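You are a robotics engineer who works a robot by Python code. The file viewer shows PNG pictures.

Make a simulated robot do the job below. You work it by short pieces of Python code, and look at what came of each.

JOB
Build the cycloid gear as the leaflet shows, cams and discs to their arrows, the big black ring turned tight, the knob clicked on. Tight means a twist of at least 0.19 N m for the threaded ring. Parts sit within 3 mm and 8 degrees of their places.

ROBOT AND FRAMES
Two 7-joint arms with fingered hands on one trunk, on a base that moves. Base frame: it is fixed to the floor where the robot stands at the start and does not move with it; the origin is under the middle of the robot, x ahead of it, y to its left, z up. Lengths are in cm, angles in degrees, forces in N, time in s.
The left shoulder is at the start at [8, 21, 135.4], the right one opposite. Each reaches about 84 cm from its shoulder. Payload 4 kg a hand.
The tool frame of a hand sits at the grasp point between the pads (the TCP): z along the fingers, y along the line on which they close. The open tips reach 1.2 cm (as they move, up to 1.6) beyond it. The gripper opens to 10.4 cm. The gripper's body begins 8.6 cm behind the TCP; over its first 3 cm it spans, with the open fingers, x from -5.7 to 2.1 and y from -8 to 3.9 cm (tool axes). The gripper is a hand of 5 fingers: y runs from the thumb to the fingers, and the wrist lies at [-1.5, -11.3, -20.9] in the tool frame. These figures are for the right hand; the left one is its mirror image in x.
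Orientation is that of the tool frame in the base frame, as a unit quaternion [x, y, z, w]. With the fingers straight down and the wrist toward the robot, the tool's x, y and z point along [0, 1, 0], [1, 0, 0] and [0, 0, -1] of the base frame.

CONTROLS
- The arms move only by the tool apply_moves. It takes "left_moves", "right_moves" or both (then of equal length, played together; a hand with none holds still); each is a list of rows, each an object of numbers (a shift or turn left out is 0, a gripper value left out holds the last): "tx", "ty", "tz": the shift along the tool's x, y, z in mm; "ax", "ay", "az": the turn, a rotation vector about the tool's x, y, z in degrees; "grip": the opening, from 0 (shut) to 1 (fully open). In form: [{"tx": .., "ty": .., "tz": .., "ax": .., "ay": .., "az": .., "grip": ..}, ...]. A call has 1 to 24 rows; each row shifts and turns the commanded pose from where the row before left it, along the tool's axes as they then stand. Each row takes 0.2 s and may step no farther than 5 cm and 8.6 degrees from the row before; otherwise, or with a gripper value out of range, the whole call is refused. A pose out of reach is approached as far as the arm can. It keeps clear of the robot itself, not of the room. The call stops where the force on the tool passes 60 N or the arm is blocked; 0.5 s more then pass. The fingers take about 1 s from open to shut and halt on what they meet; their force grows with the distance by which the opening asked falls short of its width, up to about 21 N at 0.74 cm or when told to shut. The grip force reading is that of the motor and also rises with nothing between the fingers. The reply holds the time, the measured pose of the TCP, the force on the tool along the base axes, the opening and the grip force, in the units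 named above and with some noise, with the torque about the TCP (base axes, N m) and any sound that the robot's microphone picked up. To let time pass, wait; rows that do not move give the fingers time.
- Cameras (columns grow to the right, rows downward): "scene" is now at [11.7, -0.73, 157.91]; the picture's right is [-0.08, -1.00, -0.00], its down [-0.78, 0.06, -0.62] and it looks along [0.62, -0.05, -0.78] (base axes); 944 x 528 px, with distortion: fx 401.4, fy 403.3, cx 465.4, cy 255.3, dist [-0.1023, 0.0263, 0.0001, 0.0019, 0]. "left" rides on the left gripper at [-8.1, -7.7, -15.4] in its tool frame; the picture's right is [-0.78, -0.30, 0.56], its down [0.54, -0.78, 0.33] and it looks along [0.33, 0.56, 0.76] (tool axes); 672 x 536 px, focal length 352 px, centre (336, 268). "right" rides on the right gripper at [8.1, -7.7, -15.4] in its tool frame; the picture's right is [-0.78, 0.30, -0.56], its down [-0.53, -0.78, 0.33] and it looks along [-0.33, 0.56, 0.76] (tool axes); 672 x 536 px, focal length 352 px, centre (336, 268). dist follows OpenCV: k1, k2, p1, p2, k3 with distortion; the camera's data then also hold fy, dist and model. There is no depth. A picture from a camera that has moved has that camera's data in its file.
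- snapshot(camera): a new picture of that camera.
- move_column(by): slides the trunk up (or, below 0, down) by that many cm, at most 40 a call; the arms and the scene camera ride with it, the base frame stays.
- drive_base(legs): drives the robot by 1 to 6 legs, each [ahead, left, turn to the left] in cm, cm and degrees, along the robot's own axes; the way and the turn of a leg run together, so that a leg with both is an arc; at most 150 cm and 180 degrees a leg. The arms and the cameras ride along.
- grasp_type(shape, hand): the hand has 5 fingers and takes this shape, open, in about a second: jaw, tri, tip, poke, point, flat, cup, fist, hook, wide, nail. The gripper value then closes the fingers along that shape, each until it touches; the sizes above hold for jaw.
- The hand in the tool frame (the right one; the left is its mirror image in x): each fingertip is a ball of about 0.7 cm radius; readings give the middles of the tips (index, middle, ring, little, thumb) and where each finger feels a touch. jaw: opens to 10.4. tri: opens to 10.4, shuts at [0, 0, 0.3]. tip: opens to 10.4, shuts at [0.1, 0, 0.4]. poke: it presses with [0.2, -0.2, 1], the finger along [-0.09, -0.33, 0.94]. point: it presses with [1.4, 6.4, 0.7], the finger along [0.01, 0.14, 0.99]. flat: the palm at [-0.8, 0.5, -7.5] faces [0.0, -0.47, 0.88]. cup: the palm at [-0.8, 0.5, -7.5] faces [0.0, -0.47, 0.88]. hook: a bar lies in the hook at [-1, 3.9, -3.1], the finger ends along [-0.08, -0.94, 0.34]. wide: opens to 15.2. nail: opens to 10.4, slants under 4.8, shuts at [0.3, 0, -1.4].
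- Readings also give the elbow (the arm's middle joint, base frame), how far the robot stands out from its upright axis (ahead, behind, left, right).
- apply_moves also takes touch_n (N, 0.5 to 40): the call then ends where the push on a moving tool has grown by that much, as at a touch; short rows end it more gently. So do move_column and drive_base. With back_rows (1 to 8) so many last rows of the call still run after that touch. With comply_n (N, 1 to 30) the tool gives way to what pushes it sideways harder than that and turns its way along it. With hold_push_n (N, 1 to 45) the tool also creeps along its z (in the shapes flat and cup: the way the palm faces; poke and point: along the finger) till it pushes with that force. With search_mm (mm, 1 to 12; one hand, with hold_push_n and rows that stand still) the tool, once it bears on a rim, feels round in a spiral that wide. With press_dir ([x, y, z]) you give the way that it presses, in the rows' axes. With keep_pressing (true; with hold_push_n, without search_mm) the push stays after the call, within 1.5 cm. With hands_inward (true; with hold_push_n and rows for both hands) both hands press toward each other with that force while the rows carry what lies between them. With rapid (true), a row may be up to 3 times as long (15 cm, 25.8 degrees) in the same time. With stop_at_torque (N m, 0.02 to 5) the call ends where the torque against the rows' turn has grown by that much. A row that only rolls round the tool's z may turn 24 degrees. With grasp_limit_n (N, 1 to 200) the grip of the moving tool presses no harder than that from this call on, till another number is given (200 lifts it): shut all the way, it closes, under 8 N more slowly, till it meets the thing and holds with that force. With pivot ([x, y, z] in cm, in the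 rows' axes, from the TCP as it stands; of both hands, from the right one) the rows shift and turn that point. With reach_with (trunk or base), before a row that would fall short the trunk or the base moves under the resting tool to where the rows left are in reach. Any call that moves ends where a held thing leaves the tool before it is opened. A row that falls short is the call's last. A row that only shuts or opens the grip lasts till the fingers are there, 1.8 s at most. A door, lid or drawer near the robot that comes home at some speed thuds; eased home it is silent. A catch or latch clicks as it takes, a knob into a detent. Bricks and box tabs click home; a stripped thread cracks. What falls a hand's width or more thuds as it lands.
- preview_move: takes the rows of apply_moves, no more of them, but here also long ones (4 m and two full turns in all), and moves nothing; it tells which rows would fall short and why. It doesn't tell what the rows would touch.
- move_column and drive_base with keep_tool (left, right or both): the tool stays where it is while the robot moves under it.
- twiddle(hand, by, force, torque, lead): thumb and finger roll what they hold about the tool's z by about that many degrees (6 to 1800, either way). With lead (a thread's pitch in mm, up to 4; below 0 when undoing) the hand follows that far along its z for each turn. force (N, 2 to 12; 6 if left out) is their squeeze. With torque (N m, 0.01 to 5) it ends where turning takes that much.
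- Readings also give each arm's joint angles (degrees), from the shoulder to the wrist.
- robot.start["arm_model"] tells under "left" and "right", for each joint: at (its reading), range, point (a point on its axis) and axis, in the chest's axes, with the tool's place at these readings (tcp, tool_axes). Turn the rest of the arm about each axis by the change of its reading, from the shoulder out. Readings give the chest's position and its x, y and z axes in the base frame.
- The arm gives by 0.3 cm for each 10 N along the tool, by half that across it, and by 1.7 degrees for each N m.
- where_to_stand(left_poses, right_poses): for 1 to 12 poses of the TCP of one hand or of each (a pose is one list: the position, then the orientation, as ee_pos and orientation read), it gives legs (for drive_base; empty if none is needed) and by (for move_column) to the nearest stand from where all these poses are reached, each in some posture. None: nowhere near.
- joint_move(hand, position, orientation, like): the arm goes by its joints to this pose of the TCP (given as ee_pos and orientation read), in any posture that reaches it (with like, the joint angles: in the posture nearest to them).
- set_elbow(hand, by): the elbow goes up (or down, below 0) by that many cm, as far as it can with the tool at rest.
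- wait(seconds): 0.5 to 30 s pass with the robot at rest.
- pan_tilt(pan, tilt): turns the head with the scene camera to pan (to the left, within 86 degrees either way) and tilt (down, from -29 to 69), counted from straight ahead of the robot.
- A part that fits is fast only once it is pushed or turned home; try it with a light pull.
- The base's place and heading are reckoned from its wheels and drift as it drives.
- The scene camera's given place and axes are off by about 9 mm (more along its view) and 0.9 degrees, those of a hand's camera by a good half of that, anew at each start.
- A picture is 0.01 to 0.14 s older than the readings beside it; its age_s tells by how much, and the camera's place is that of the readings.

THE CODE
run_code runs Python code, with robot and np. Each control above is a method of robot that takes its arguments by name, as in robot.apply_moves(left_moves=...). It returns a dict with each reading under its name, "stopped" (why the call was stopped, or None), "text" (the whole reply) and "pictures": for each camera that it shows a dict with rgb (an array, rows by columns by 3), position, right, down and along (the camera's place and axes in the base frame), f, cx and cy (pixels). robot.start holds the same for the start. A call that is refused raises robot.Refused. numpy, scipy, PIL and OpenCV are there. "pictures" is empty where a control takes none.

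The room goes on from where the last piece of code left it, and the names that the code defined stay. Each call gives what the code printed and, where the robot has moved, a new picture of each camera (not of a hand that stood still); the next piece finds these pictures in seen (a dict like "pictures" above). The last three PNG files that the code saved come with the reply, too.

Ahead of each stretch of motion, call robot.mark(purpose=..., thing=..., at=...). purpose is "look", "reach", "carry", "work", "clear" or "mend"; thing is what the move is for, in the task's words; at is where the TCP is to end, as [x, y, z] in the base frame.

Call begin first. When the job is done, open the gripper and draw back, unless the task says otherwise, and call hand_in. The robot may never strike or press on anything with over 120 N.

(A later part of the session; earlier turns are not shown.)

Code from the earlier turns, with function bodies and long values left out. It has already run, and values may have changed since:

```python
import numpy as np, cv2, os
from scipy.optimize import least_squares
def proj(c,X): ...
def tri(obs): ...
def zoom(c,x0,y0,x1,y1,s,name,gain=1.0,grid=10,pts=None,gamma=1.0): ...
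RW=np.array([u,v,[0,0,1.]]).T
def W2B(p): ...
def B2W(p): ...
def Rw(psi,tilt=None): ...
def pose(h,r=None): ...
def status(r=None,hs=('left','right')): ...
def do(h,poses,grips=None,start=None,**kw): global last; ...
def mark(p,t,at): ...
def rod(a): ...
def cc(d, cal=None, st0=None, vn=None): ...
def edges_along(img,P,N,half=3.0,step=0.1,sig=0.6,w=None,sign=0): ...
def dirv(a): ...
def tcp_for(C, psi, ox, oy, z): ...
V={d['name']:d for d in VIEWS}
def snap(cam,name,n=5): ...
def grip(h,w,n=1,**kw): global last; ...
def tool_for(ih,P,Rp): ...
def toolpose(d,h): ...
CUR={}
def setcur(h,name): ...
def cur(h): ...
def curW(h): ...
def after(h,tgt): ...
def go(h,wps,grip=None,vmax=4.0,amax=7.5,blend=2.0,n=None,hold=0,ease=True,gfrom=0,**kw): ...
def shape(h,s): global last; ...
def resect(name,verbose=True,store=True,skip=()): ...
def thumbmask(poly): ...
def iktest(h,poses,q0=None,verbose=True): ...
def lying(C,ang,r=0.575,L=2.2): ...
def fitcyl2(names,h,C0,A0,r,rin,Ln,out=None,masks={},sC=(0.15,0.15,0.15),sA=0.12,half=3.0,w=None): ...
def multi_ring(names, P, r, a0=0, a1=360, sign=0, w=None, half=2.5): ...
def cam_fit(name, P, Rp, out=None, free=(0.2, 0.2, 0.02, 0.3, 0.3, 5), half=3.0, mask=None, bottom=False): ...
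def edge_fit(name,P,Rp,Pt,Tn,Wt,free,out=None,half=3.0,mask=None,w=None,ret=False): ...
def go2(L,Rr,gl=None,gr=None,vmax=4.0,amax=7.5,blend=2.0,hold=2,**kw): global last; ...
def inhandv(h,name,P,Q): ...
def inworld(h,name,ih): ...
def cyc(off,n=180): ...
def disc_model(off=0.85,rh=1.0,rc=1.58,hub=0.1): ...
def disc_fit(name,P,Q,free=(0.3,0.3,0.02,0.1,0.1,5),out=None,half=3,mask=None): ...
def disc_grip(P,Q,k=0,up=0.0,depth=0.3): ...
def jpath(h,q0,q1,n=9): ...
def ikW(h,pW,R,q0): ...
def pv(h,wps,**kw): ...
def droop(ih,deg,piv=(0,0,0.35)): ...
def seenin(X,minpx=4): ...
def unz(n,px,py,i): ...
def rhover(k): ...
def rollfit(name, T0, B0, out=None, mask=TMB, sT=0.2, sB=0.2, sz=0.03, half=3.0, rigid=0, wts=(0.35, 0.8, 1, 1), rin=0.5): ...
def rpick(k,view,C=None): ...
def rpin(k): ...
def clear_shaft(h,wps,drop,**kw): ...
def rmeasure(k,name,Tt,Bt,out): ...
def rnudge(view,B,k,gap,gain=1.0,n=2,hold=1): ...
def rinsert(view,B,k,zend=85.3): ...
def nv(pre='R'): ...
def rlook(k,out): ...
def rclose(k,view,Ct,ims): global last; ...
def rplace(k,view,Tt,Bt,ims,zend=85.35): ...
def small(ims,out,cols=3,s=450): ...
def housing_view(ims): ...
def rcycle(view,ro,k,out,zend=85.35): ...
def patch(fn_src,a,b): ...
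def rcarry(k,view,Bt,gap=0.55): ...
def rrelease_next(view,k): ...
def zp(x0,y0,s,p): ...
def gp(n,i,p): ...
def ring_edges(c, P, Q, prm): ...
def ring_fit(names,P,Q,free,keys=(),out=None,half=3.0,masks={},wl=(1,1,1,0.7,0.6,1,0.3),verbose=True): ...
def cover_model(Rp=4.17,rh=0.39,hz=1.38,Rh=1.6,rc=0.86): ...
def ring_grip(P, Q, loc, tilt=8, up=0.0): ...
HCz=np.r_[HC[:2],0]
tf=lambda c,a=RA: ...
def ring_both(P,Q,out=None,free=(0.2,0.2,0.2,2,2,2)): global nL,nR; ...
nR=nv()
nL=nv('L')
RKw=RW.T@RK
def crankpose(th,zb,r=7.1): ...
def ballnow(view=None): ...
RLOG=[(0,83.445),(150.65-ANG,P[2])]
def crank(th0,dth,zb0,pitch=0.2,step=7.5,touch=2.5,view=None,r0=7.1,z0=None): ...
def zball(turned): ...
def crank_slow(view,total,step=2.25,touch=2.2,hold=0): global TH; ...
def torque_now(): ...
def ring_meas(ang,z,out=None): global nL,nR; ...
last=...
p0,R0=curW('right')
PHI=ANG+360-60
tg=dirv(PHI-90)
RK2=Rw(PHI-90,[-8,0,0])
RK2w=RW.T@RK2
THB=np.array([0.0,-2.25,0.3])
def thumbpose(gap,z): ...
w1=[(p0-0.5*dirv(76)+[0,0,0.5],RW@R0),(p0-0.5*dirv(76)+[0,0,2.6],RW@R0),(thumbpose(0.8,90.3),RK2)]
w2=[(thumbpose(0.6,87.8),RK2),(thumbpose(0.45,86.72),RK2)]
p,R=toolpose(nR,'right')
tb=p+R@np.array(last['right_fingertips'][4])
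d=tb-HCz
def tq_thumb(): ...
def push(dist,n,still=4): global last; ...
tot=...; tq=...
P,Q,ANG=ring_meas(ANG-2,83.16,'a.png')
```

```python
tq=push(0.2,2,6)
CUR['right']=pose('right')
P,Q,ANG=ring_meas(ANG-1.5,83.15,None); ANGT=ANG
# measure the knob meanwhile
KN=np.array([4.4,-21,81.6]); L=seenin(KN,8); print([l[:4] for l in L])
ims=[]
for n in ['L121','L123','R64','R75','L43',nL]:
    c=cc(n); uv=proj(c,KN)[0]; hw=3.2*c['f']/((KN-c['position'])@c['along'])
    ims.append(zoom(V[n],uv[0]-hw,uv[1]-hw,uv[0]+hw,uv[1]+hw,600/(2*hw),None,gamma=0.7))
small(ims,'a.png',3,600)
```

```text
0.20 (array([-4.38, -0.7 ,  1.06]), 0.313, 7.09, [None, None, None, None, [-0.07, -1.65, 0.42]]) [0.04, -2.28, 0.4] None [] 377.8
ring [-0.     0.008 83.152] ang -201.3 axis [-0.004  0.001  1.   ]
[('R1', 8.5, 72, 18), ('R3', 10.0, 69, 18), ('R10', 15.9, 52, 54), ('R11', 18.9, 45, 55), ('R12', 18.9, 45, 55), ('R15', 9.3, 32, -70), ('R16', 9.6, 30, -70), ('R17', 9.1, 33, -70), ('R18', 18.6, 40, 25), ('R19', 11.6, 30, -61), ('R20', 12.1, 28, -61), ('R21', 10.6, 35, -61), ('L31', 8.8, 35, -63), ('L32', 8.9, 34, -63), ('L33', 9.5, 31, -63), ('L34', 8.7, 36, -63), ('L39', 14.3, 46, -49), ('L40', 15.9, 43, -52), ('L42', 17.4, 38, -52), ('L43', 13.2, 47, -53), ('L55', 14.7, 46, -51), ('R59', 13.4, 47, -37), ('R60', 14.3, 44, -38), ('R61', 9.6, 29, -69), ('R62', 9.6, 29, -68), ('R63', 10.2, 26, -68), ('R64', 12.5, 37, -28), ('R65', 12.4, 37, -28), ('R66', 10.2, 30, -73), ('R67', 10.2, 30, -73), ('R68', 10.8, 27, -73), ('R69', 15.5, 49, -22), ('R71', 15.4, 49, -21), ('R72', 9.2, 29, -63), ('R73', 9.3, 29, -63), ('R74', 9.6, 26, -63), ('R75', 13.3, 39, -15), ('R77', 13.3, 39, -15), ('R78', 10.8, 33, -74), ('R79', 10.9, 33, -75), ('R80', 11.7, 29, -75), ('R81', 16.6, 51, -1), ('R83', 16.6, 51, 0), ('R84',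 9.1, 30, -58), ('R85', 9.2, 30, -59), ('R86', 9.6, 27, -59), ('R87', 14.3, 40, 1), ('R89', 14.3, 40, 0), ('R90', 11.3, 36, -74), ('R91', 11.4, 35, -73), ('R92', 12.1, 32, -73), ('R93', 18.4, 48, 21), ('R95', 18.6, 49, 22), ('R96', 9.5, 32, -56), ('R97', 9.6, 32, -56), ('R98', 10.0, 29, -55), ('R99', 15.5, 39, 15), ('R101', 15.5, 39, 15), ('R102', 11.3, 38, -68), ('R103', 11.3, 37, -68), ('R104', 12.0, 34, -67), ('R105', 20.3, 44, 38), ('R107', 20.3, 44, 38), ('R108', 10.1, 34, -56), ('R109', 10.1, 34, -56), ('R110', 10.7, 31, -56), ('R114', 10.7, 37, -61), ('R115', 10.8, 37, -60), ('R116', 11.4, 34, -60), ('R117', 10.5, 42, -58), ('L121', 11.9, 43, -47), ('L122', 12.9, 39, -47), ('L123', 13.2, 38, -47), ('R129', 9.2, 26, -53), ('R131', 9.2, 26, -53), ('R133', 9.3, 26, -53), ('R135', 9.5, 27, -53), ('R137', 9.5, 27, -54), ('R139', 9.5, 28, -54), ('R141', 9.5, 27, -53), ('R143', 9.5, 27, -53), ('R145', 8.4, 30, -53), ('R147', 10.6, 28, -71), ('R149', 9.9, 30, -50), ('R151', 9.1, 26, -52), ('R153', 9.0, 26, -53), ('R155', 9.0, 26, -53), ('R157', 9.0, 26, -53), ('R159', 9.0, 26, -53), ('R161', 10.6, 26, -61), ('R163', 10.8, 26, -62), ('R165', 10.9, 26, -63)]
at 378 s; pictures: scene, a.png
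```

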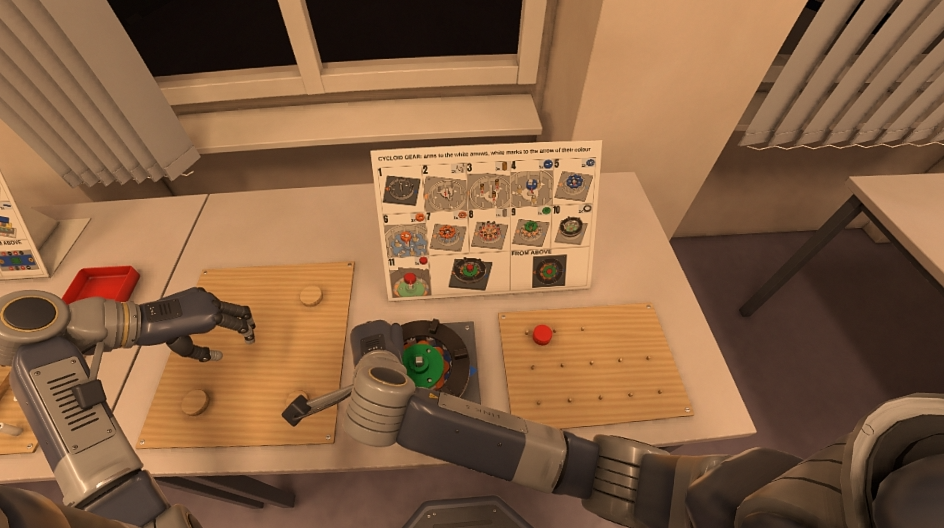

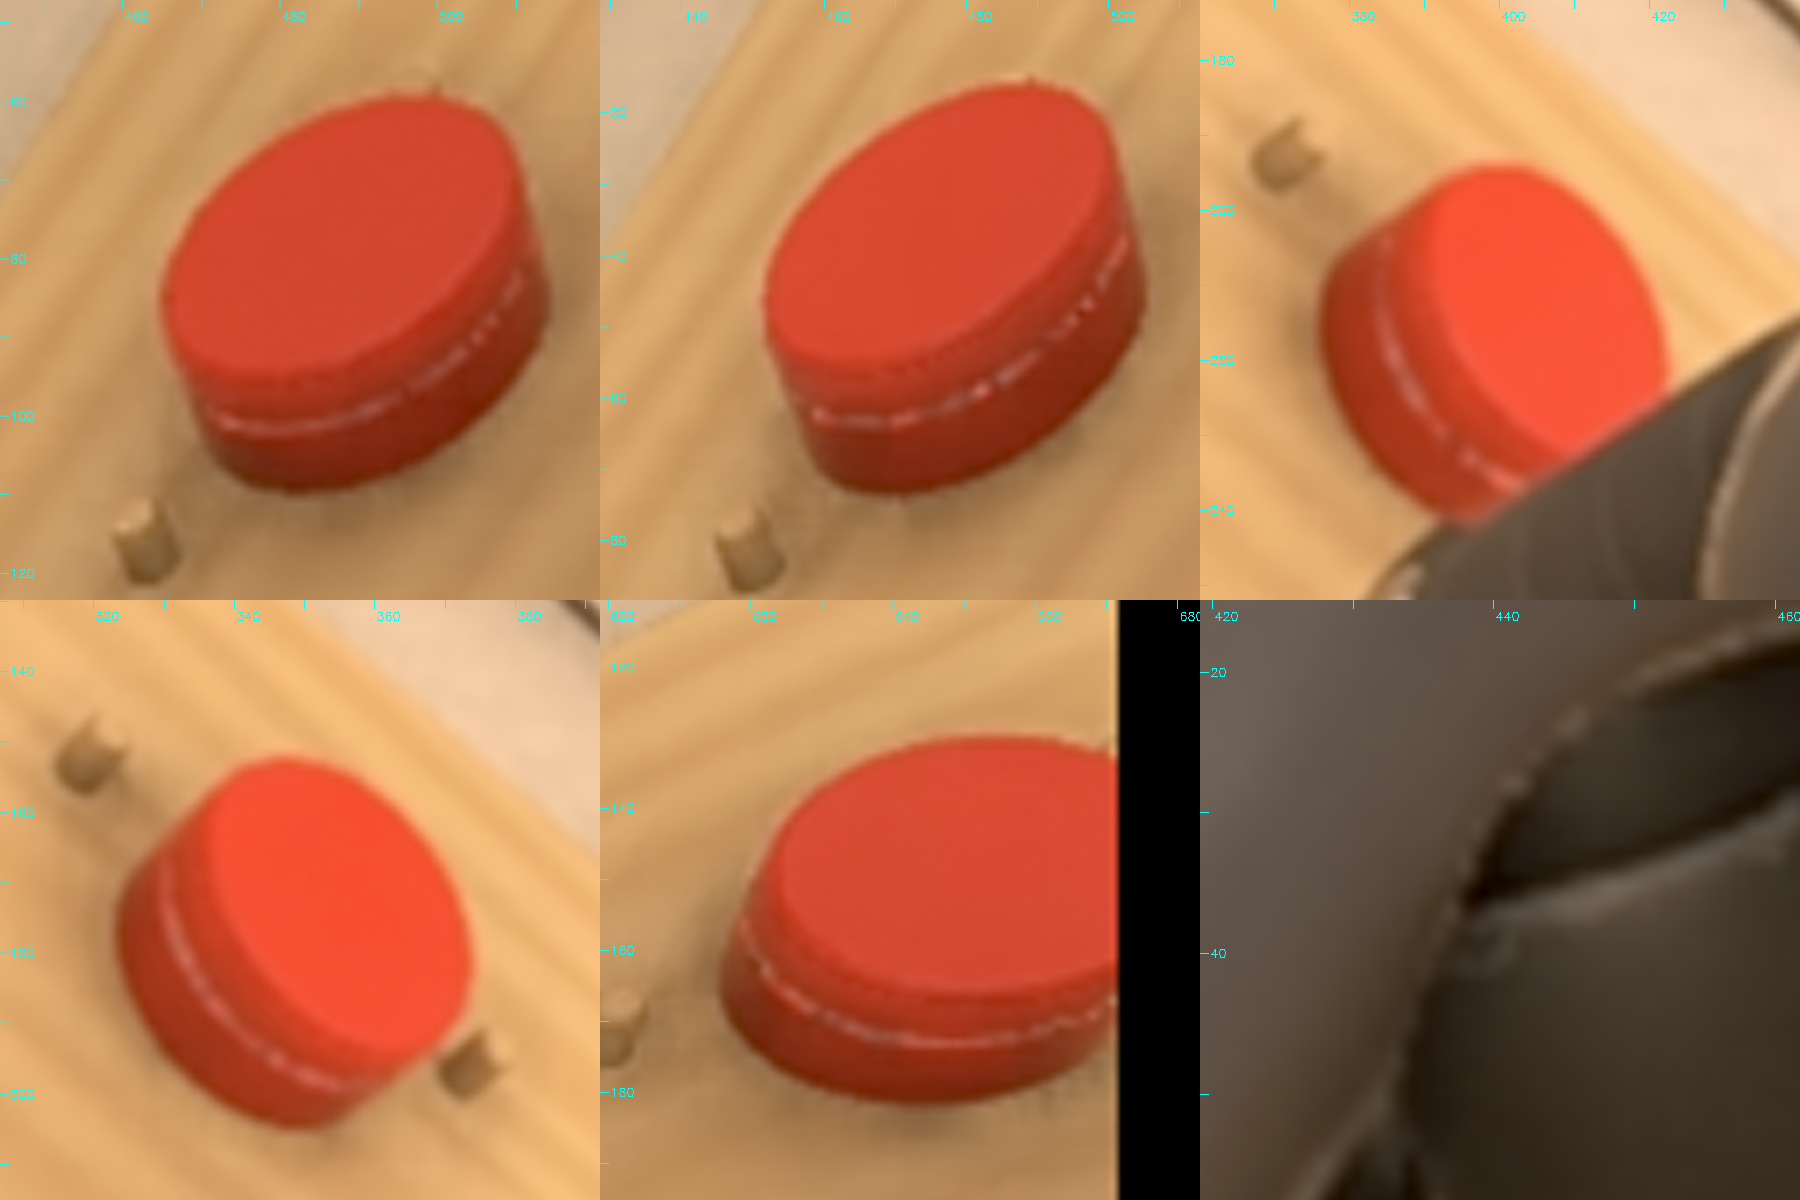

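```python
def cyl_fit(names,P,Q,r,H,free,fr=(0.1,0.2),out=None,masks={},half=3.0,verbose=True):
    # P: middle of the top face; silhouettes, top rim and the near foot
    cs=[cc(n) for n in names]; x=np.zeros(7); P=np.array(P,float); fre=np.r_[free,fr]
    def model(x,c):
        Qx=rod(np.r_[x[3:5],0])@Q; T=P+x[:3]; ax=Qx[:,2]; B=T-ax*(H+x[6]); rr=r+x[5]
        vw=c['position']-(T+B)/2; e1=vw-ax*(vw@ax); dd=np.linalg.norm(e1); e1/=dd; e2=np.cross(ax,e1); X=[];Tn=[];W=[]
        def circ(C,rad,a,w):
            for t in np.radians(a): X.append(C+rad*(np.cos(t)*e1+np.sin(t)*e2)); Tn.append(-np.sin(t)*e1+np.cos(t)*e2); W.append(w)
        circ(T-0.02*ax,rr-0.02,np.arange(96,265,6),1); circ(T-0.03*ax,rr-0.03,np.arange(-78,79,6),0.4); circ(B+0.02*ax,rr-0.02,np.arange(-78,79,6),1)
        a=np.arccos(min(0.9,r/dd))
        for sg in (-1,1):
            for f in np.linspace(0.1,0.9,8): X.append(B+f*(T-B)+rr*(np.cos(a)*e1+sg*np.sin(a)*e2)); Tn.append(ax); W.append(1)
        X=np.array(X); U=proj(c,X); t=proj(c,X+0.01*np.array(Tn))-U; N=np.c_[t[:,1],-t[:,0]]
        return U,N/np.linalg.norm(N,axis=1)[:,None],np.array(W)
    for it in range(6):
        D=[]
        for n,c in zip(names,cs):
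            U,N,W=model(x,c); E,m,ok=edges_along(c['f32'],U,N,half=half if it<3 else 1.6)
            ok&=(U[:,0]>3)&(U[:,0]<c['rgb'].shape[1]-4)&(U[:,1]>3)
            if n in masks: ok&=~masks[n](U)
            D.append((c,E,N,W*ok*np.clip(m/10,0,1)))
        def f(y):
            e=np.concatenate([np.sum((model(y,c)[0]-E)*N,1)/0.5 for c,E,N,wt in D]); wt=np.concatenate([d[3] for d in D])
            return np.r_[0.5*wt*np.sign(e)*np.sqrt(np.log1p(e*e)),y/fre]
        x=least_squares(f,x).x
    if out:
        ims=[]
        for n,(c,E,N,wt) in zip(names,D):
            U=model(x,c)[0]; mid=(U.max(0)+U.min(0))/2; hw=abs(U-mid).max()*1.3+8
            ims.append(zoom(V[n],mid[0]-hw,mid[1]-hw,mid[0]+hw,mid[1]+hw,800/(2*hw),None,gamma=0.7,pts=U[wt>0.1]))
        small(ims,out,min(3,len(ims)),800 if len(ims)==1 else 550)
    Qx=rod(np.r_[x[3:5],0])@Q
    if verbose: print(names,'top',(P+x[:3]).round(3),'axis',Qx[:,2].round(3),'r %.3f H %.3f'%(r+x[5],H+x[6]))
    return P+x[:3],Qx,r+x[5],H+x[6]
KN=np.array([4.0,-21.3,82.25])
X,res=tri([(cc('L121'),np.array([487.5,77.5])),(cc('R75'),np.array([355.5,173.5])),(cc('L123'),np.array([476.5,35.5]))]); print(X,res)
KN,KQ,KR,KH=cyl_fit(['L121','L123','R75','R87','R99','R105'],X,np.eye(3),1.65,1.7,(0.3,0.3,0.3,0.05,0.05),out='a.png',half=4)
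ims=[zoom(V['L49'],310,0,420,165,6,None,gamma=0.8),zoom(V['R116'],235,15,395,160,6,None,gamma=0.8)]
small(ims,'b.png',2,800)
```

```text
[  3.871 -21.216  82.325] [array([ 0.4, -0.4]), array([-0.2,  0.1]), array([-0.4,  0.3])]
['L121', 'L123', 'R75', 'R87', 'R99', 'R105'] top [  3.963 -21.208  82.346] axis [ 0. -0.  1.] r 1.757 H 1.767
at 378 s; pictures: a.png, b.png
```

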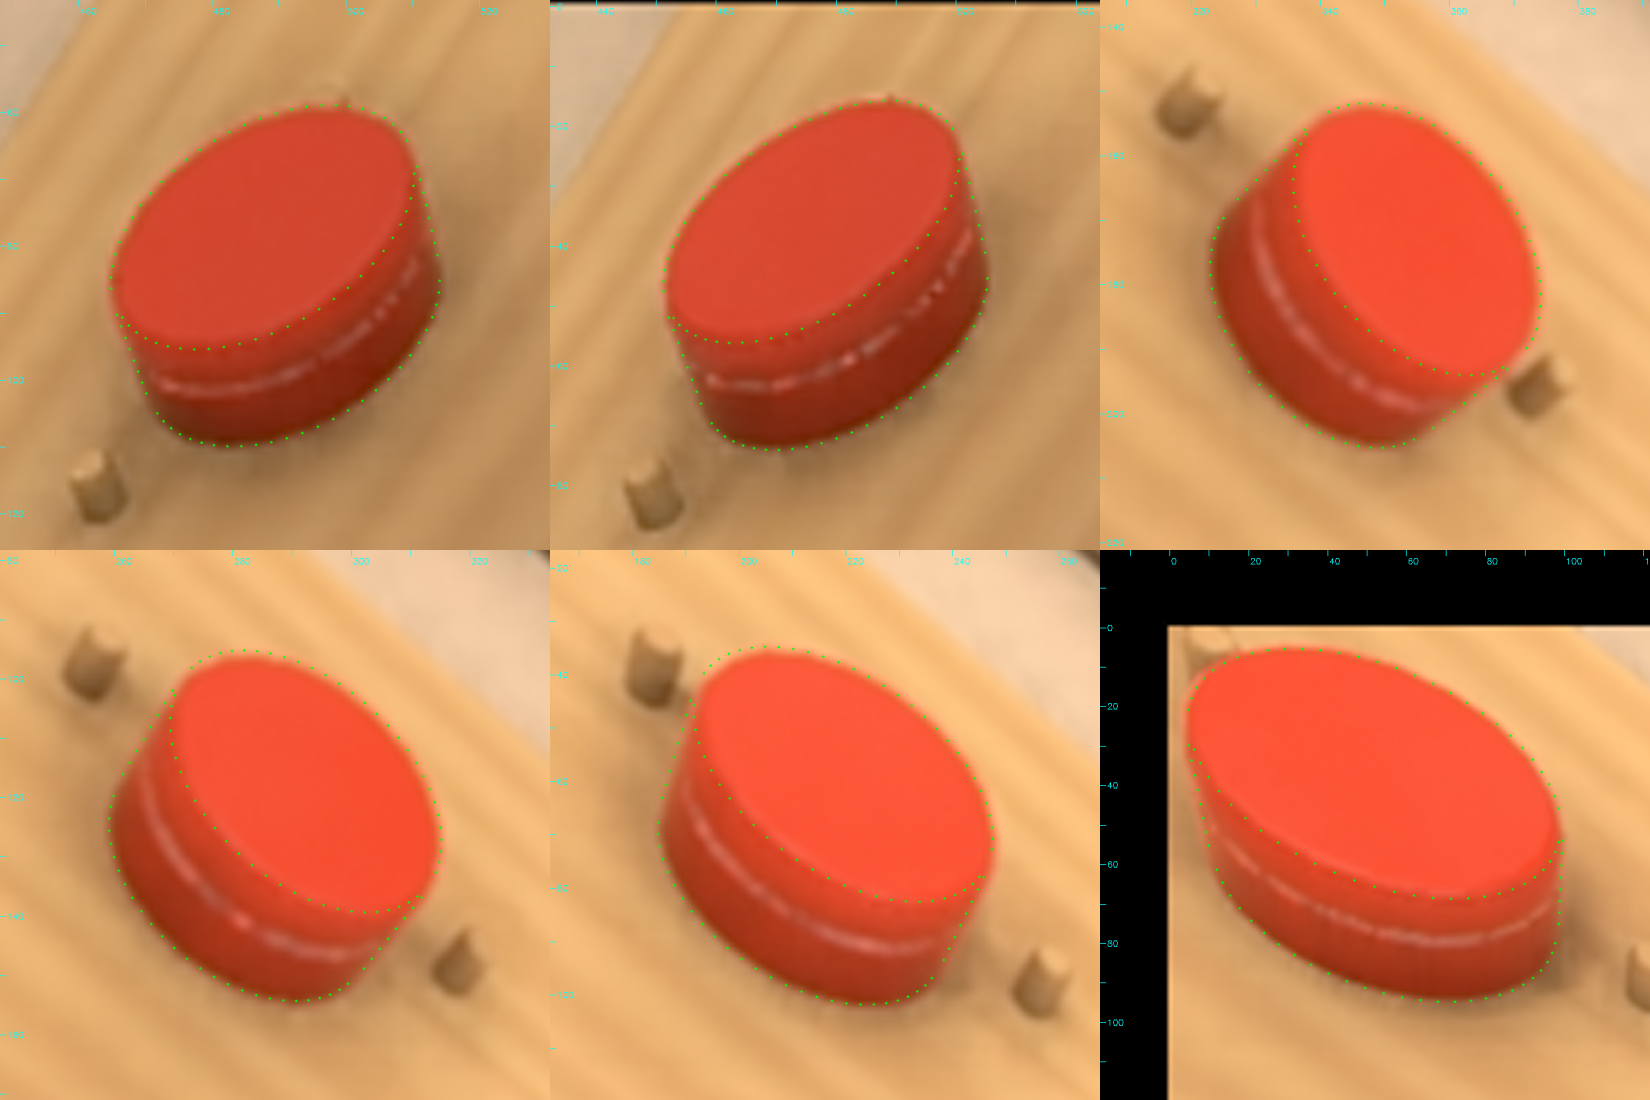

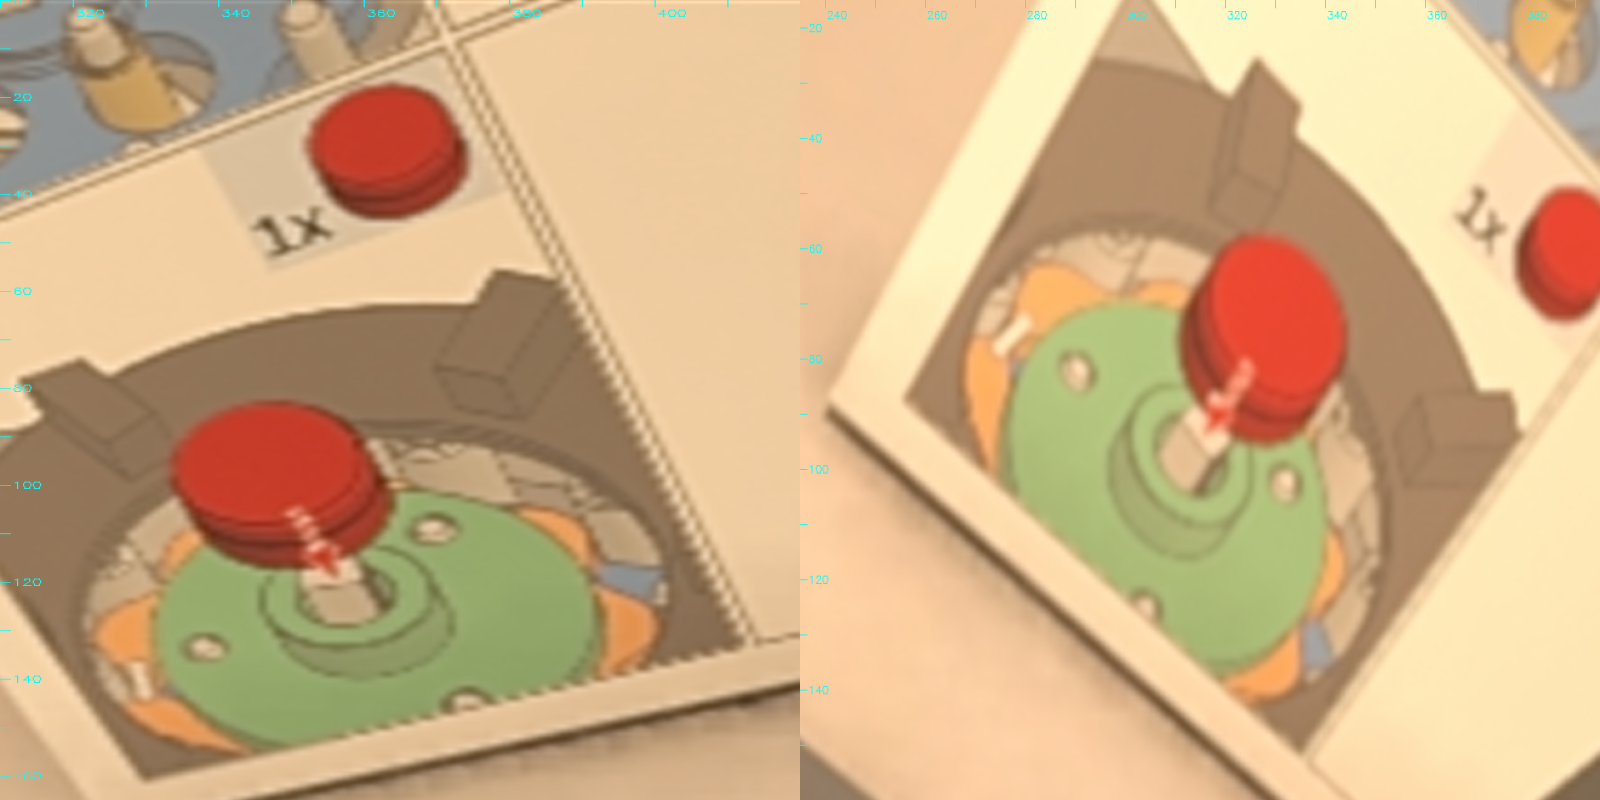

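```python
setcur('right',nR); p0,R0=curW('right'); KY=0.0
pk=tcp_for(KN,KY,0.0,-0.12,82.0)
wps=[(p0-0.7*tg+[0,0,0.15],RW@R0),(p0-0.7*tg+[0,0,2.6],RW@R0),(np.array([-1.5,2,90.6]),Rw(10,[-5,0,0])),(np.array([1.5,-10,90.2]),Rw(4,[-2,0,0])),(pk+[0,0.2,4.5],Rw(KY)),(pk,Rw(KY))]
print(pv('right',wps,vmax=3.3,blend=0.8),clear_shaft('right',wps,1.4,vmax=3.3,blend=0.8))
mark('clear','black ring',p0+[0,0,3])
go('right',wps[:1],n=1,ease=False)
mark('reach','red knob',pk)
go('right',wps[1:],vmax=3.3,blend=1.2,grip=5.0,gfrom=3,hold=2); status(hs=['right'])
P,Q,ANG=ring_meas(ANGT,83.15,'b.png')
KM=thumbmask([(305,400),(310,372),(330,370),(372,382),(378,345),(400,322),(440,203),(672,203),(672,536),(380,536)])
K2,_,_,_=cyl_fit([nR],KN,np.eye(3),KR,KH,(0.2,0.2,0.02,0.05,0.05),fr=(0.01,0.02),out='a.png',masks={nR:KM})
print(inhandv('right',nR,K2,np.eye(3))[0])
```

```text
('every row is in reach', 13) (1.53, 13)
right W [  4.27 -21.25  82.03] yaw 0.2 z [ 0.003 -0.    -1.   ] F [-0.6  0.1 -0.4] M [ 0.01 -0.01 -0.03] w 4.69 gf 0.1 tri q [19.1, -4.6, -21.7, 100.6, -3.9, -59.1, 3.8]
   tips [[0.9, 3.16, 0.33], [-0.84, 3.26, 0.38], [-2.51, -0.72, -5.46], [-3.6, -0.87, -6.21], [-0.09, -3.18, 0.33]] {'right_mean force': [0.74, -0.08, -0.63], "right joints allow a turn about the tool's z of": [100.0, -210.0]}
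t 381.6 stopped None {}
ring [-0.009 -0.    83.147] ang -201.2 axis [-0.    -0.005  1.   ]
['R167'] top [  3.979 -21.188  82.346] axis [ 0. -0.  1.] r 1.757 H 1.770
[ 0.062 -0.371 -0.266]
at 382 s; pictures: scene, right, b.png, a.png
```

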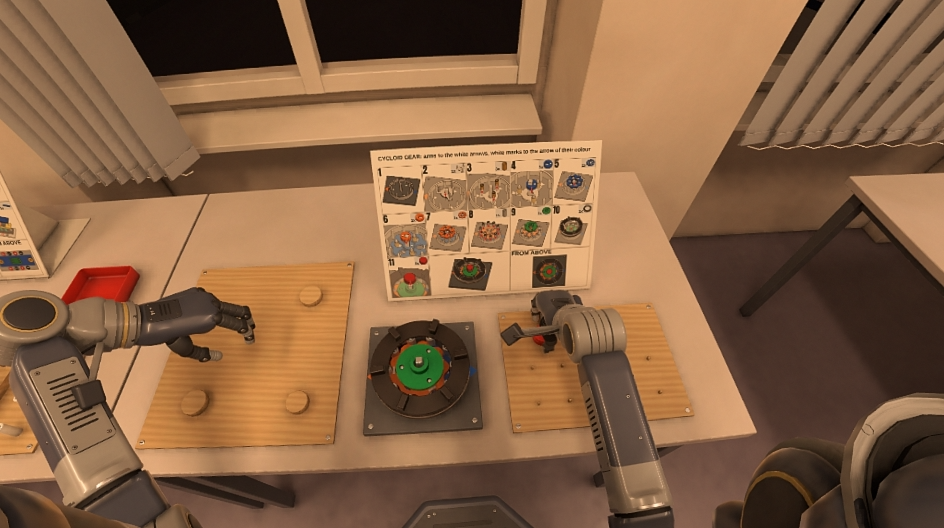

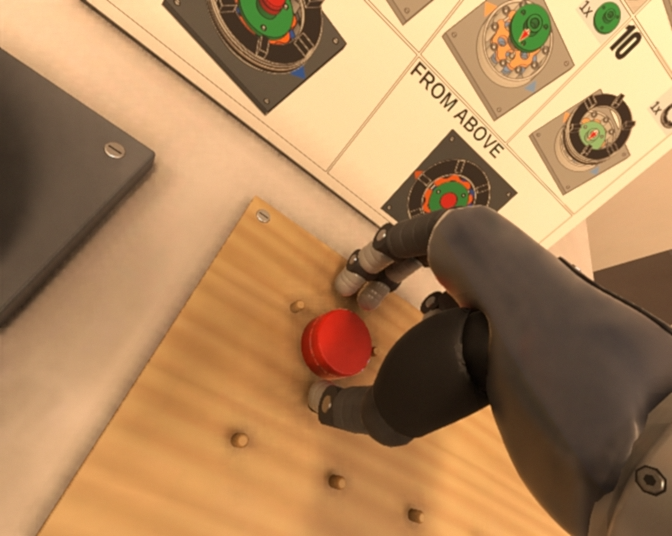

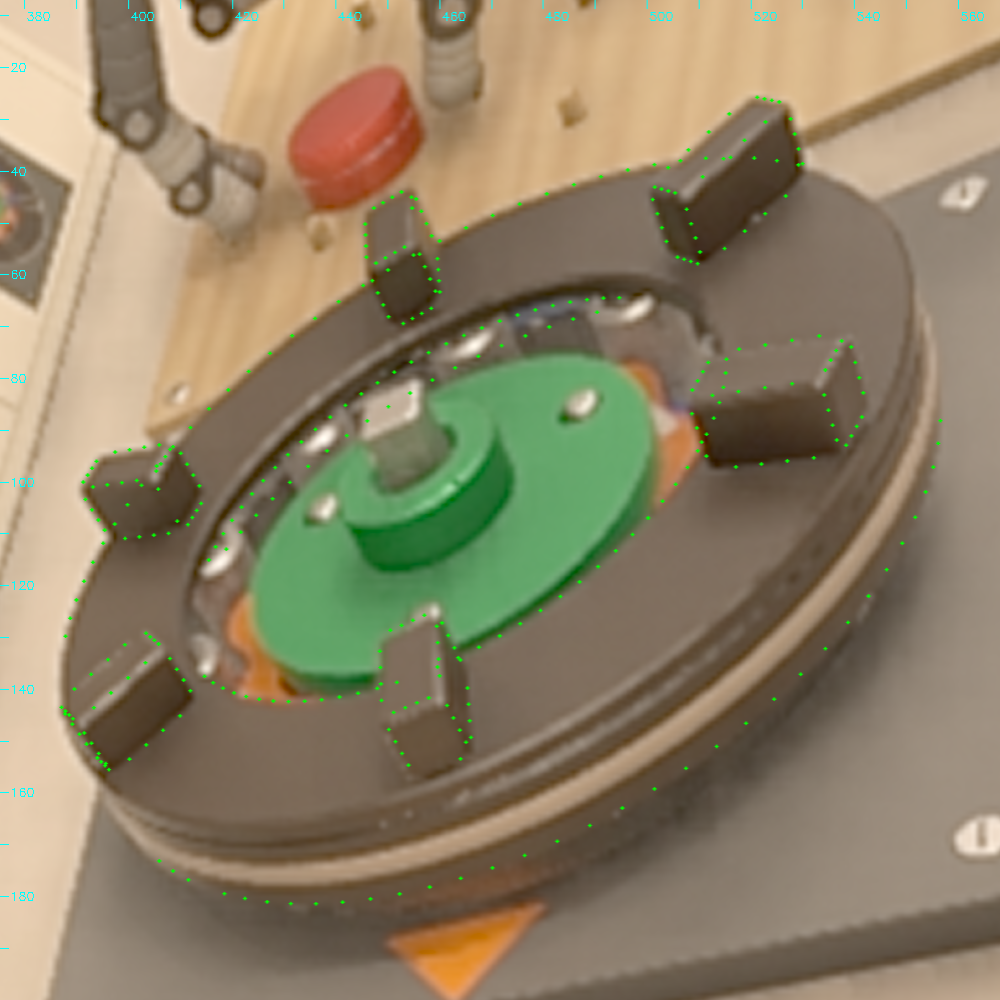

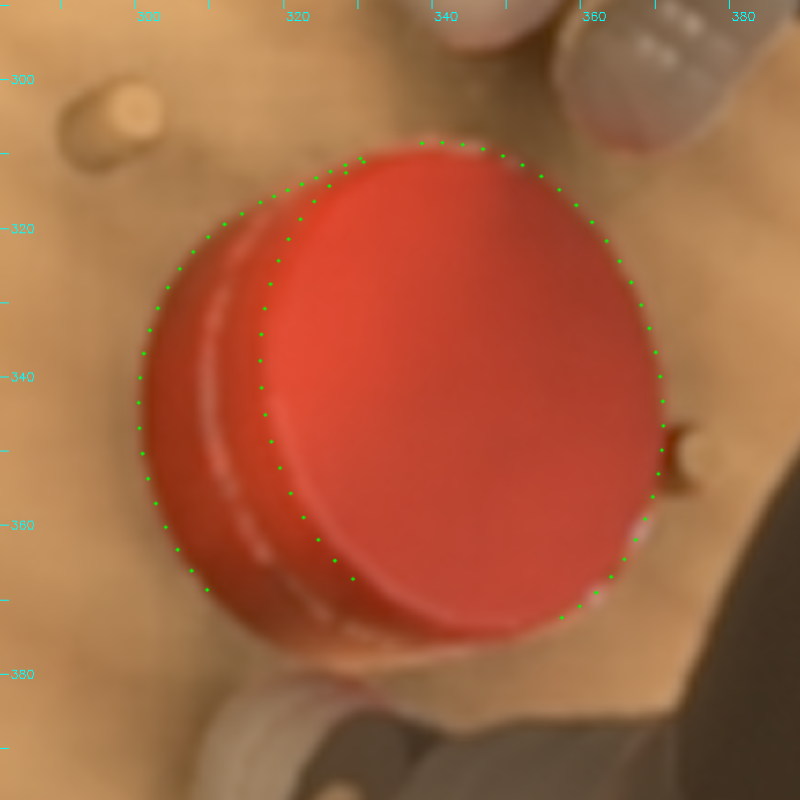

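```python
setcur('right',nR); p0,R0=curW('right')
go('right',[(p0+R0@[0.04,-0.22,0.06],RW@R0)],n=1,ease=False,grip=4.2)
grip('right',0,n=3,grasp_limit_n=7); status(hs=['right'])
grip('right',0,n=1,grasp_limit_n=200); status(hs=['right'])
nR=nv(); snap('right',nR); resect(nR)
KM2=thumbmask([(312,385),(316,358),(335,352),(372,368),(378,345),(400,322),(440,203),(672,203),(672,536),(380,536)])
K3,KQ3,_,_=cyl_fit([nR],K2,np.eye(3),KR,KH,(0.2,0.2,0.03,1,1),fr=(0.01,0.02),out='a.png',masks={nR:KM2})
IHK=inhandv('right',nR,K3,KQ3); print(IHK[0])
if last['right_finger_force']>10:
    setcur('right',nR); p0,R0=curW('right')
    IHK=inhandv('right',nR,K3,np.eye(3)); SH=np.array([-2.30,1.465,0])
    pT,RT=tool_for(IHK,SH+[0,0,87.52+KH+0.6],np.eye(3))
    wps=[(p0+[0,0.2,4],RW@R0),(np.array([2,-14,90.3]),RT),(pT+[0.4,-1.5,1.2],RT),(pT,RT)]
    t,n=pv('right',wps,vmax=3.5,blend=1.6); print(t,n)
    if 'every row is in reach' in t:
        mark('carry','red knob',pT-[0,0,1.7])
        go('right',wps,vmax=3.5,blend=1.6,hold=3); status(hs=['right'])
        nR=nv(); snap('right',nR); resect(nR); nL=nv('L'); snap('left',nL); resect(nL)
        P,Q=inworld('right',nR,IHK); print(P-SH)
        P,Q,_,_=cyl_fit([nR,nL],P,Q,KR,KH,(0.2,0.2,0.1,3,3),fr=(0.01,0.02),out='b.png',masks={nR:KM2}); print(P-SH,'foot',P-Q[:,2]*KH-SH)
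```

```text
right W [  4.18 -21.36  82.  ] yaw 0.2 z [ 0.003 -0.    -1.   ] F [ 0.7 -0.   0.6] M [-0.03 -0.03  0.01] w 2.87 gf 7.0 tri q [19.2, -5.1, -21.6, 100.9, -4.0, -58.9, 3.6]
   tips [[0.9, 2.27, 0.43], [-0.96, 2.07, 0.43], [-2.52, -0.71, -6.03], [-3.63, -0.78, -6.63], [0.15, -2.35, 0.27]] {'right_mean force': [0.18, -0.01, 0.02], 'right_touch': [[0.68, 1.7, 0.43], [-0.85, 1.63, 0.41], None, None, [0.08, -1.79, 0.31]], "right joints allow a turn about the tool's z of": [100.0, -210.0]}
t 383.7 stopped None {}
right W [  4.18 -21.36  82.01] yaw 0.2 z [ 0.003 -0.    -1.   ] F [ 1.   0.1 -1.1] M [0.01 0.03 0.01] w 2.66 gf 21.1 tri q [19.2, -5.1, -21.6, 100.9, -4.0, -58.9, 3.6]
   tips [[0.89, 1.99, 0.31], [-0.96, 2.07, 0.43], [-2.48, -0.59, -6.41], [-3.72, -0.54, -7.0], [-0.08, -2.19, 0.3]] {'right_mean force': [-0.16, -0.09, 0.03], 'right_touch': [[0.75, 1.76, 0.42], [-0.74, 1.62, 0.43], None, None, [0.0, -1.68, 0.25]], "right joints allow a turn about the tool's z of": [100.0, -210.0]}
t 384.4 stopped None {}
resect R169 ['h_fr', 'rb_fl'] [-0.003 -0.003 -0.005 -0.052  0.043  0.047] res [ 0.   0.1 -0.1 -0.1]
['R169'] top [  4.148 -21.181  82.348] axis [0.001 0.005 1.   ] r 1.757 H 1.768
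[ 0.067  0.043 -0.307]
every row is in reach 10
right W [-2.31  1.45 89.48] yaw 0.2 z [ 0.003 -0.    -1.   ] F [ 0.4 -0.5  0.2] M [ 0.03 -0.02 -0.01] w 2.57 gf 20.6 tri q [-10.8, 16.1, -49.3, 99.8, -20.2, -91.4, 58.0]
   tips [[0.89, 1.99, 0.31], [-0.96, 2.07, 0.43], [-2.47, -0.37, -6.49], [-3.75, -0.48, -7.02], [0.1, -2.23, 0.31]] {'right_mean force': [-0.11, 0.4, -0.29], 'right_touch': [[0.69, 1.75, 0.4], [-0.72, 1.67, 0.37], None, None, [0.27, -1.77, 0.33]], "right joints allow a turn about the tool's z of": [40.0, -240.0]}
t 387.1 stopped None {}
resect R170 ['h_fl', 'h_nl', 'lb_fr'] [-0.006 -0.006 -0.008 -0.051  0.021  0.072] res [-0.1  0.1  0.  -0.1 -0.3  0.3]
resect L171 ['h_nl', 'lb_nr'] [-0.011 -0.011  0.008 -0.048  0.083  0.064] res [ 0.1  0.1 -0.2 -0. ]
[ 0.036  0.083 89.772]
['R170', 'L171'] top [-2.285  1.69  89.844] axis [-0.002  0.026  1.   ] r 1.765 H 1.774
[ 0.015  0.225 89.844] foot [ 0.018  0.18  88.078]
at 387 s; pictures: scene, right, a.png, b.png
```

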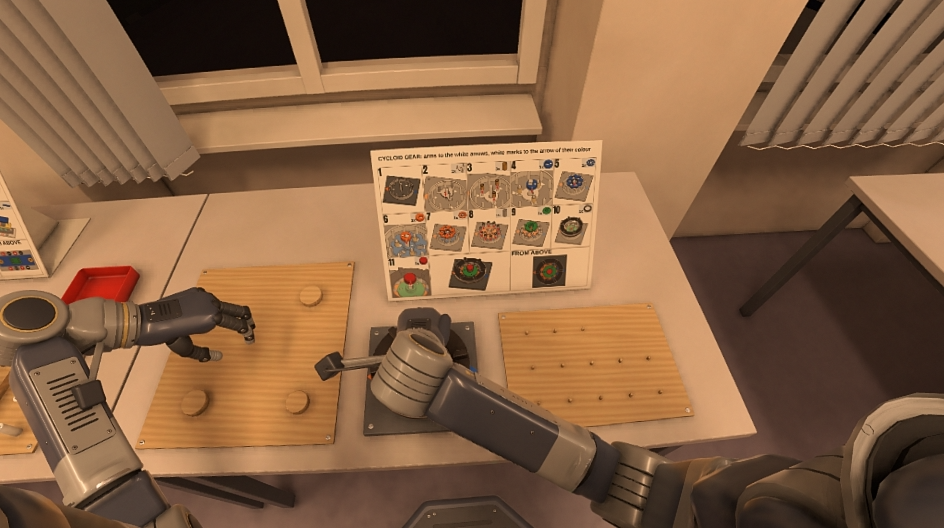

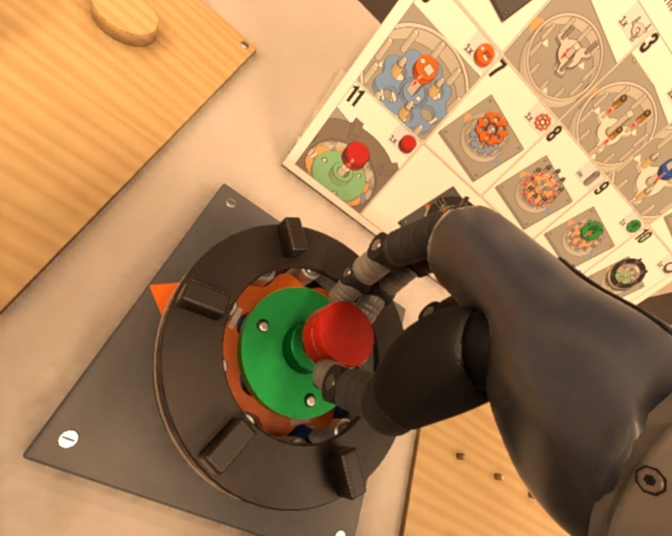

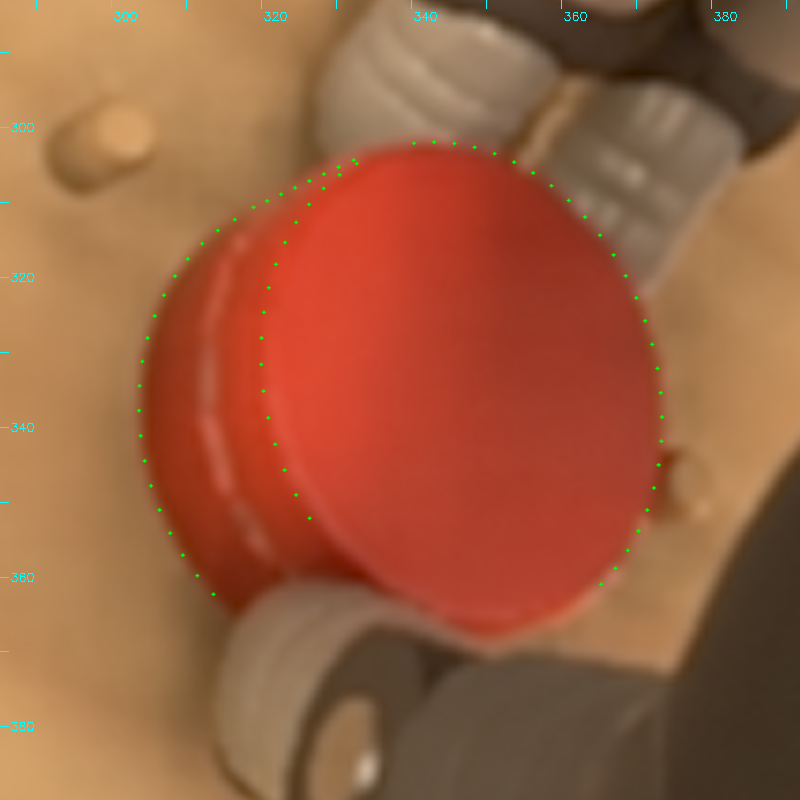

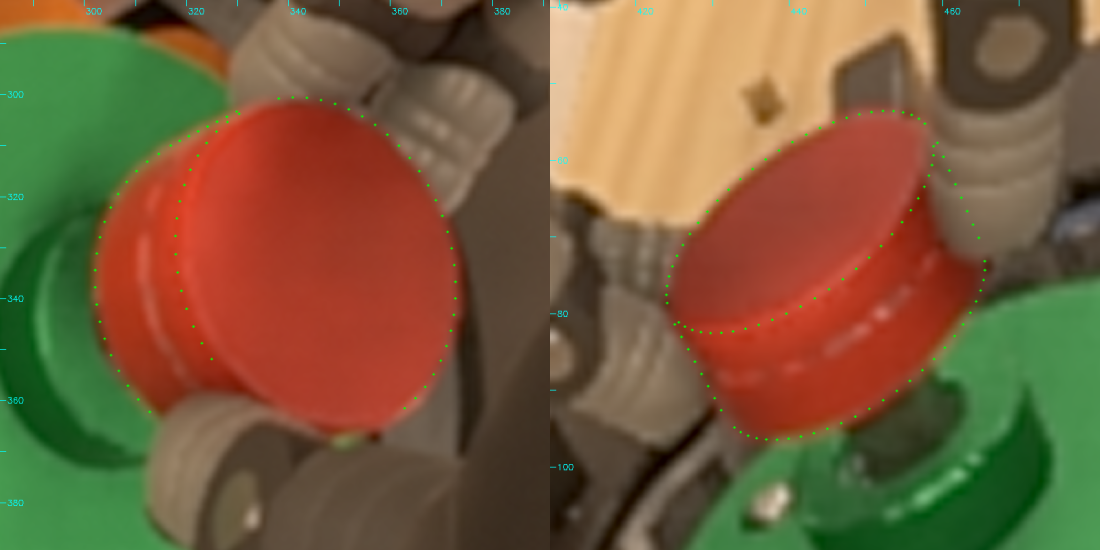

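```python
def knob_meas(P,Q,out):
    global nR,nL
    nR=nv(); snap('right',nR); resect(nR,verbose=False); nL=nv('L'); snap('left',nL); resect(nL,verbose=False)
    if P is None: P,Q=inworld('right',nR,IHK)
    P,Q,_,_=cyl_fit([nR,nL],P,Q,KR,KH,(0.2,0.2,0.2,3,3),fr=(0.01,0.02),out=out,masks={nR:KM2},verbose=False)
    print('knob top',(P-SH).round(3),'foot',(P-Q[:,2]*KH-SH).round(3),'axis',Q[:,2].round(3),'in hand',inhandv('right',nR,P,Q)[0].round(2)); return P,Q
def sounds(): return [l for l in last['text'].split('\n') if any(w in l.lower() for w in ('sound','hear','click','thud','crack','microphone'))]
IHK=inhandv('right',nR,P,Q); setcur('right',nR); p0,R0=curW('right'); ft=P-Q[:,2]*KH-SH
q=p0-np.r_[0.85*ft[:2],0]
go('right',[(q+[0,0,87.75-ft[2]],RW@R0)],n=2,ease=False,hold=1)
P,Q=knob_meas(None,None,None); ft=P-Q[:,2]*KH-SH
if np.linalg.norm(ft[:2])<0.2:
    IHK=inhandv('right',nR,P,Q); setcur('right',nR); p0,R0=curW('right'); q=p0-np.r_[0.85*ft[:2],0]
    poses=[(W2B(q+[0,0,z-ft[2]]),RW@R0) for z in (87.65,87.5,87.35,87.2,87.0,86.8,86.65,86.5,86.35)]
    mark('work','red knob',q+[0,0,86.4-ft[2]])
    do('right',poses,start=cur('right'),touch_n=4); after('right',poses[-1]); status(hs=['right']); print(sounds())
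    P,Q=knob_meas(None,None,'b.png')
```

```text
knob top [-0.037  0.089 89.569] foot [-0.048  0.015 87.803] axis [0.006 0.042 0.999] in hand [ 0.24  0.01 -0.41]
right W [-2.37  1.43 87.88] yaw 0.2 z [ 0.003 -0.    -1.   ] F [ 1.5  0.7 -0.6] M [ 0.01 -0.04  0.03] w 2.55 gf 21.1 tri q [-10.2, 14.1, -49.4, 98.2, -21.5, -88.3, 58.4]
   tips [[0.89, 1.99, 0.31], [-0.96, 2.07, 0.43], [-2.47, -0.37, -6.49], [-3.75, -0.48, -7.02], [-0.03, -2.12, 0.31]] {'right_touch': [[0.69, 1.73, 0.35], [-0.73, 1.71, 0.49], None, None, [0.09, -1.72, 0.27]], "right joints allow a turn about the tool's z of": [50.0, -240.0]}
t 390.6 stopped stopped in row 9 (right hand): the force on the tool changed by as much as was asked; the commanded pose now lies on the row's line, as far along as the tool got {'heard': 'snap', 'stopped in row 9 (right hand)': "the force on the tool changed by as much as was asked; the commanded pose now lies on the row's line, as far along as the tool got"}
['heard: snap']
knob top [-0.088  0.165 88.32 ] foot [-0.044  0.083 86.556] axis [-0.025  0.046  0.999] in hand [ 0.24 -0.04 -0.43]
at 391 s; pictures: scene, right, b.png
```

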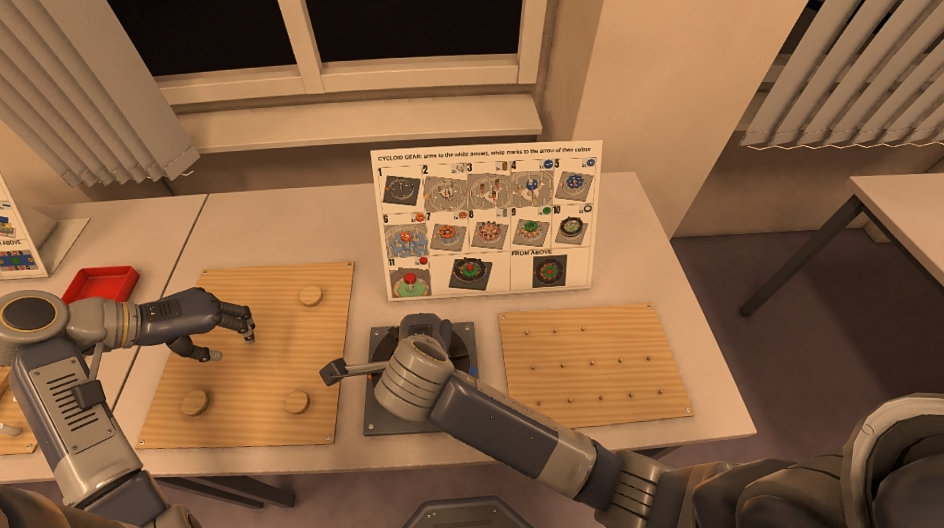

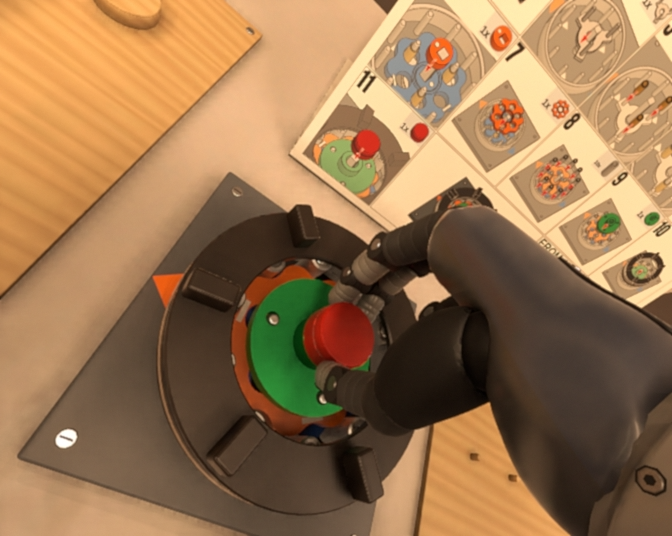

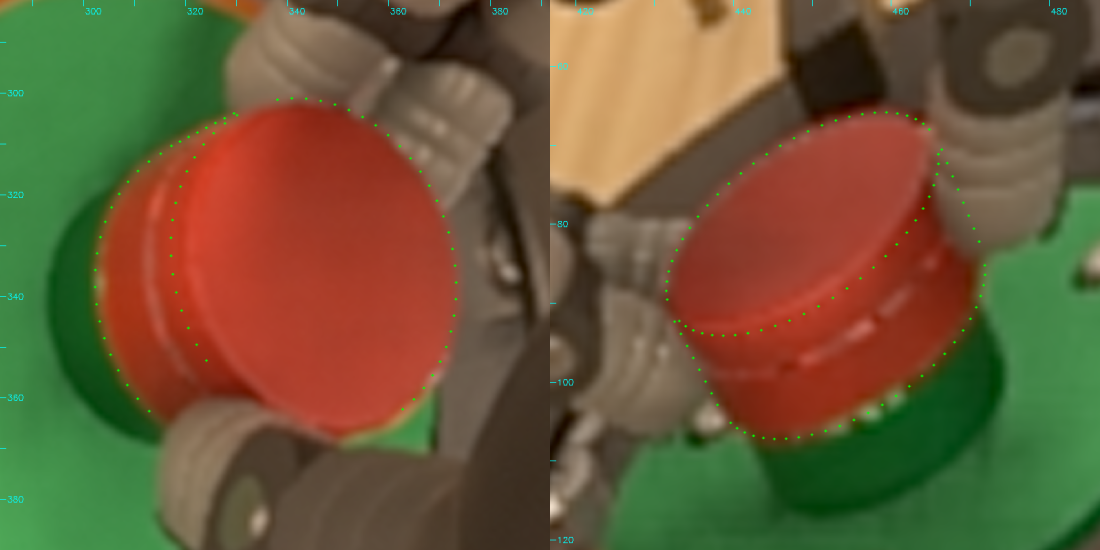

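```python
mark('work','red knob',curW('right')[0])
last=robot.apply_moves(right_moves=[dict(tz=0.8)]*3+[dict(tz=0.0)]*3); print('press',(RW.T@np.array(last['right_mean force'])).round(1),B2W(pose('right')[0]).round(2),sounds())
Fz=last['right_mean force'][2]
up=Fz/3.0+0.55   # mm: unload, then about 2 N of pull
last=robot.apply_moves(right_moves=[dict(tz=-up/3)]*3+[dict(tz=0.0)]*3); print('pull',round(up,2),(RW.T@np.array(last['right_mean force'])).round(1),B2W(pose('right')[0]).round(2),sounds())
for i in range(3):
    if last['right_mean force'][2]<-1.6: break
    last=robot.apply_moves(right_moves=[dict(tz=-0.5)]+[dict(tz=0.0)]*3); print('pull',(RW.T@np.array(last['right_mean force'])).round(1),B2W(pose('right')[0]).round(2),sounds())
CUR['right']=pose('right')
P,Q=knob_meas(None,None,'b.png')
```

```text
press [0.9 2.6 2.7] [-2.37  1.42 87.85] []
pull 1.45 [1.1 2.5 1.3] [-2.37  1.42 87.87] []
pull [0.9 2.4 1.6] [-2.37  1.42 87.87] []
pull [ 1.2  1.3 -0.9] [-2.37  1.44 87.88] []
pull [ 1.4  1.9 -1.6] [-2.37  1.42 87.89] []
knob top [-0.083  0.171 88.331] foot [-0.054  0.086 86.567] axis [-0.016  0.048  0.999] in hand [ 0.25 -0.03 -0.43]
at 396 s; pictures: scene, b.png
```

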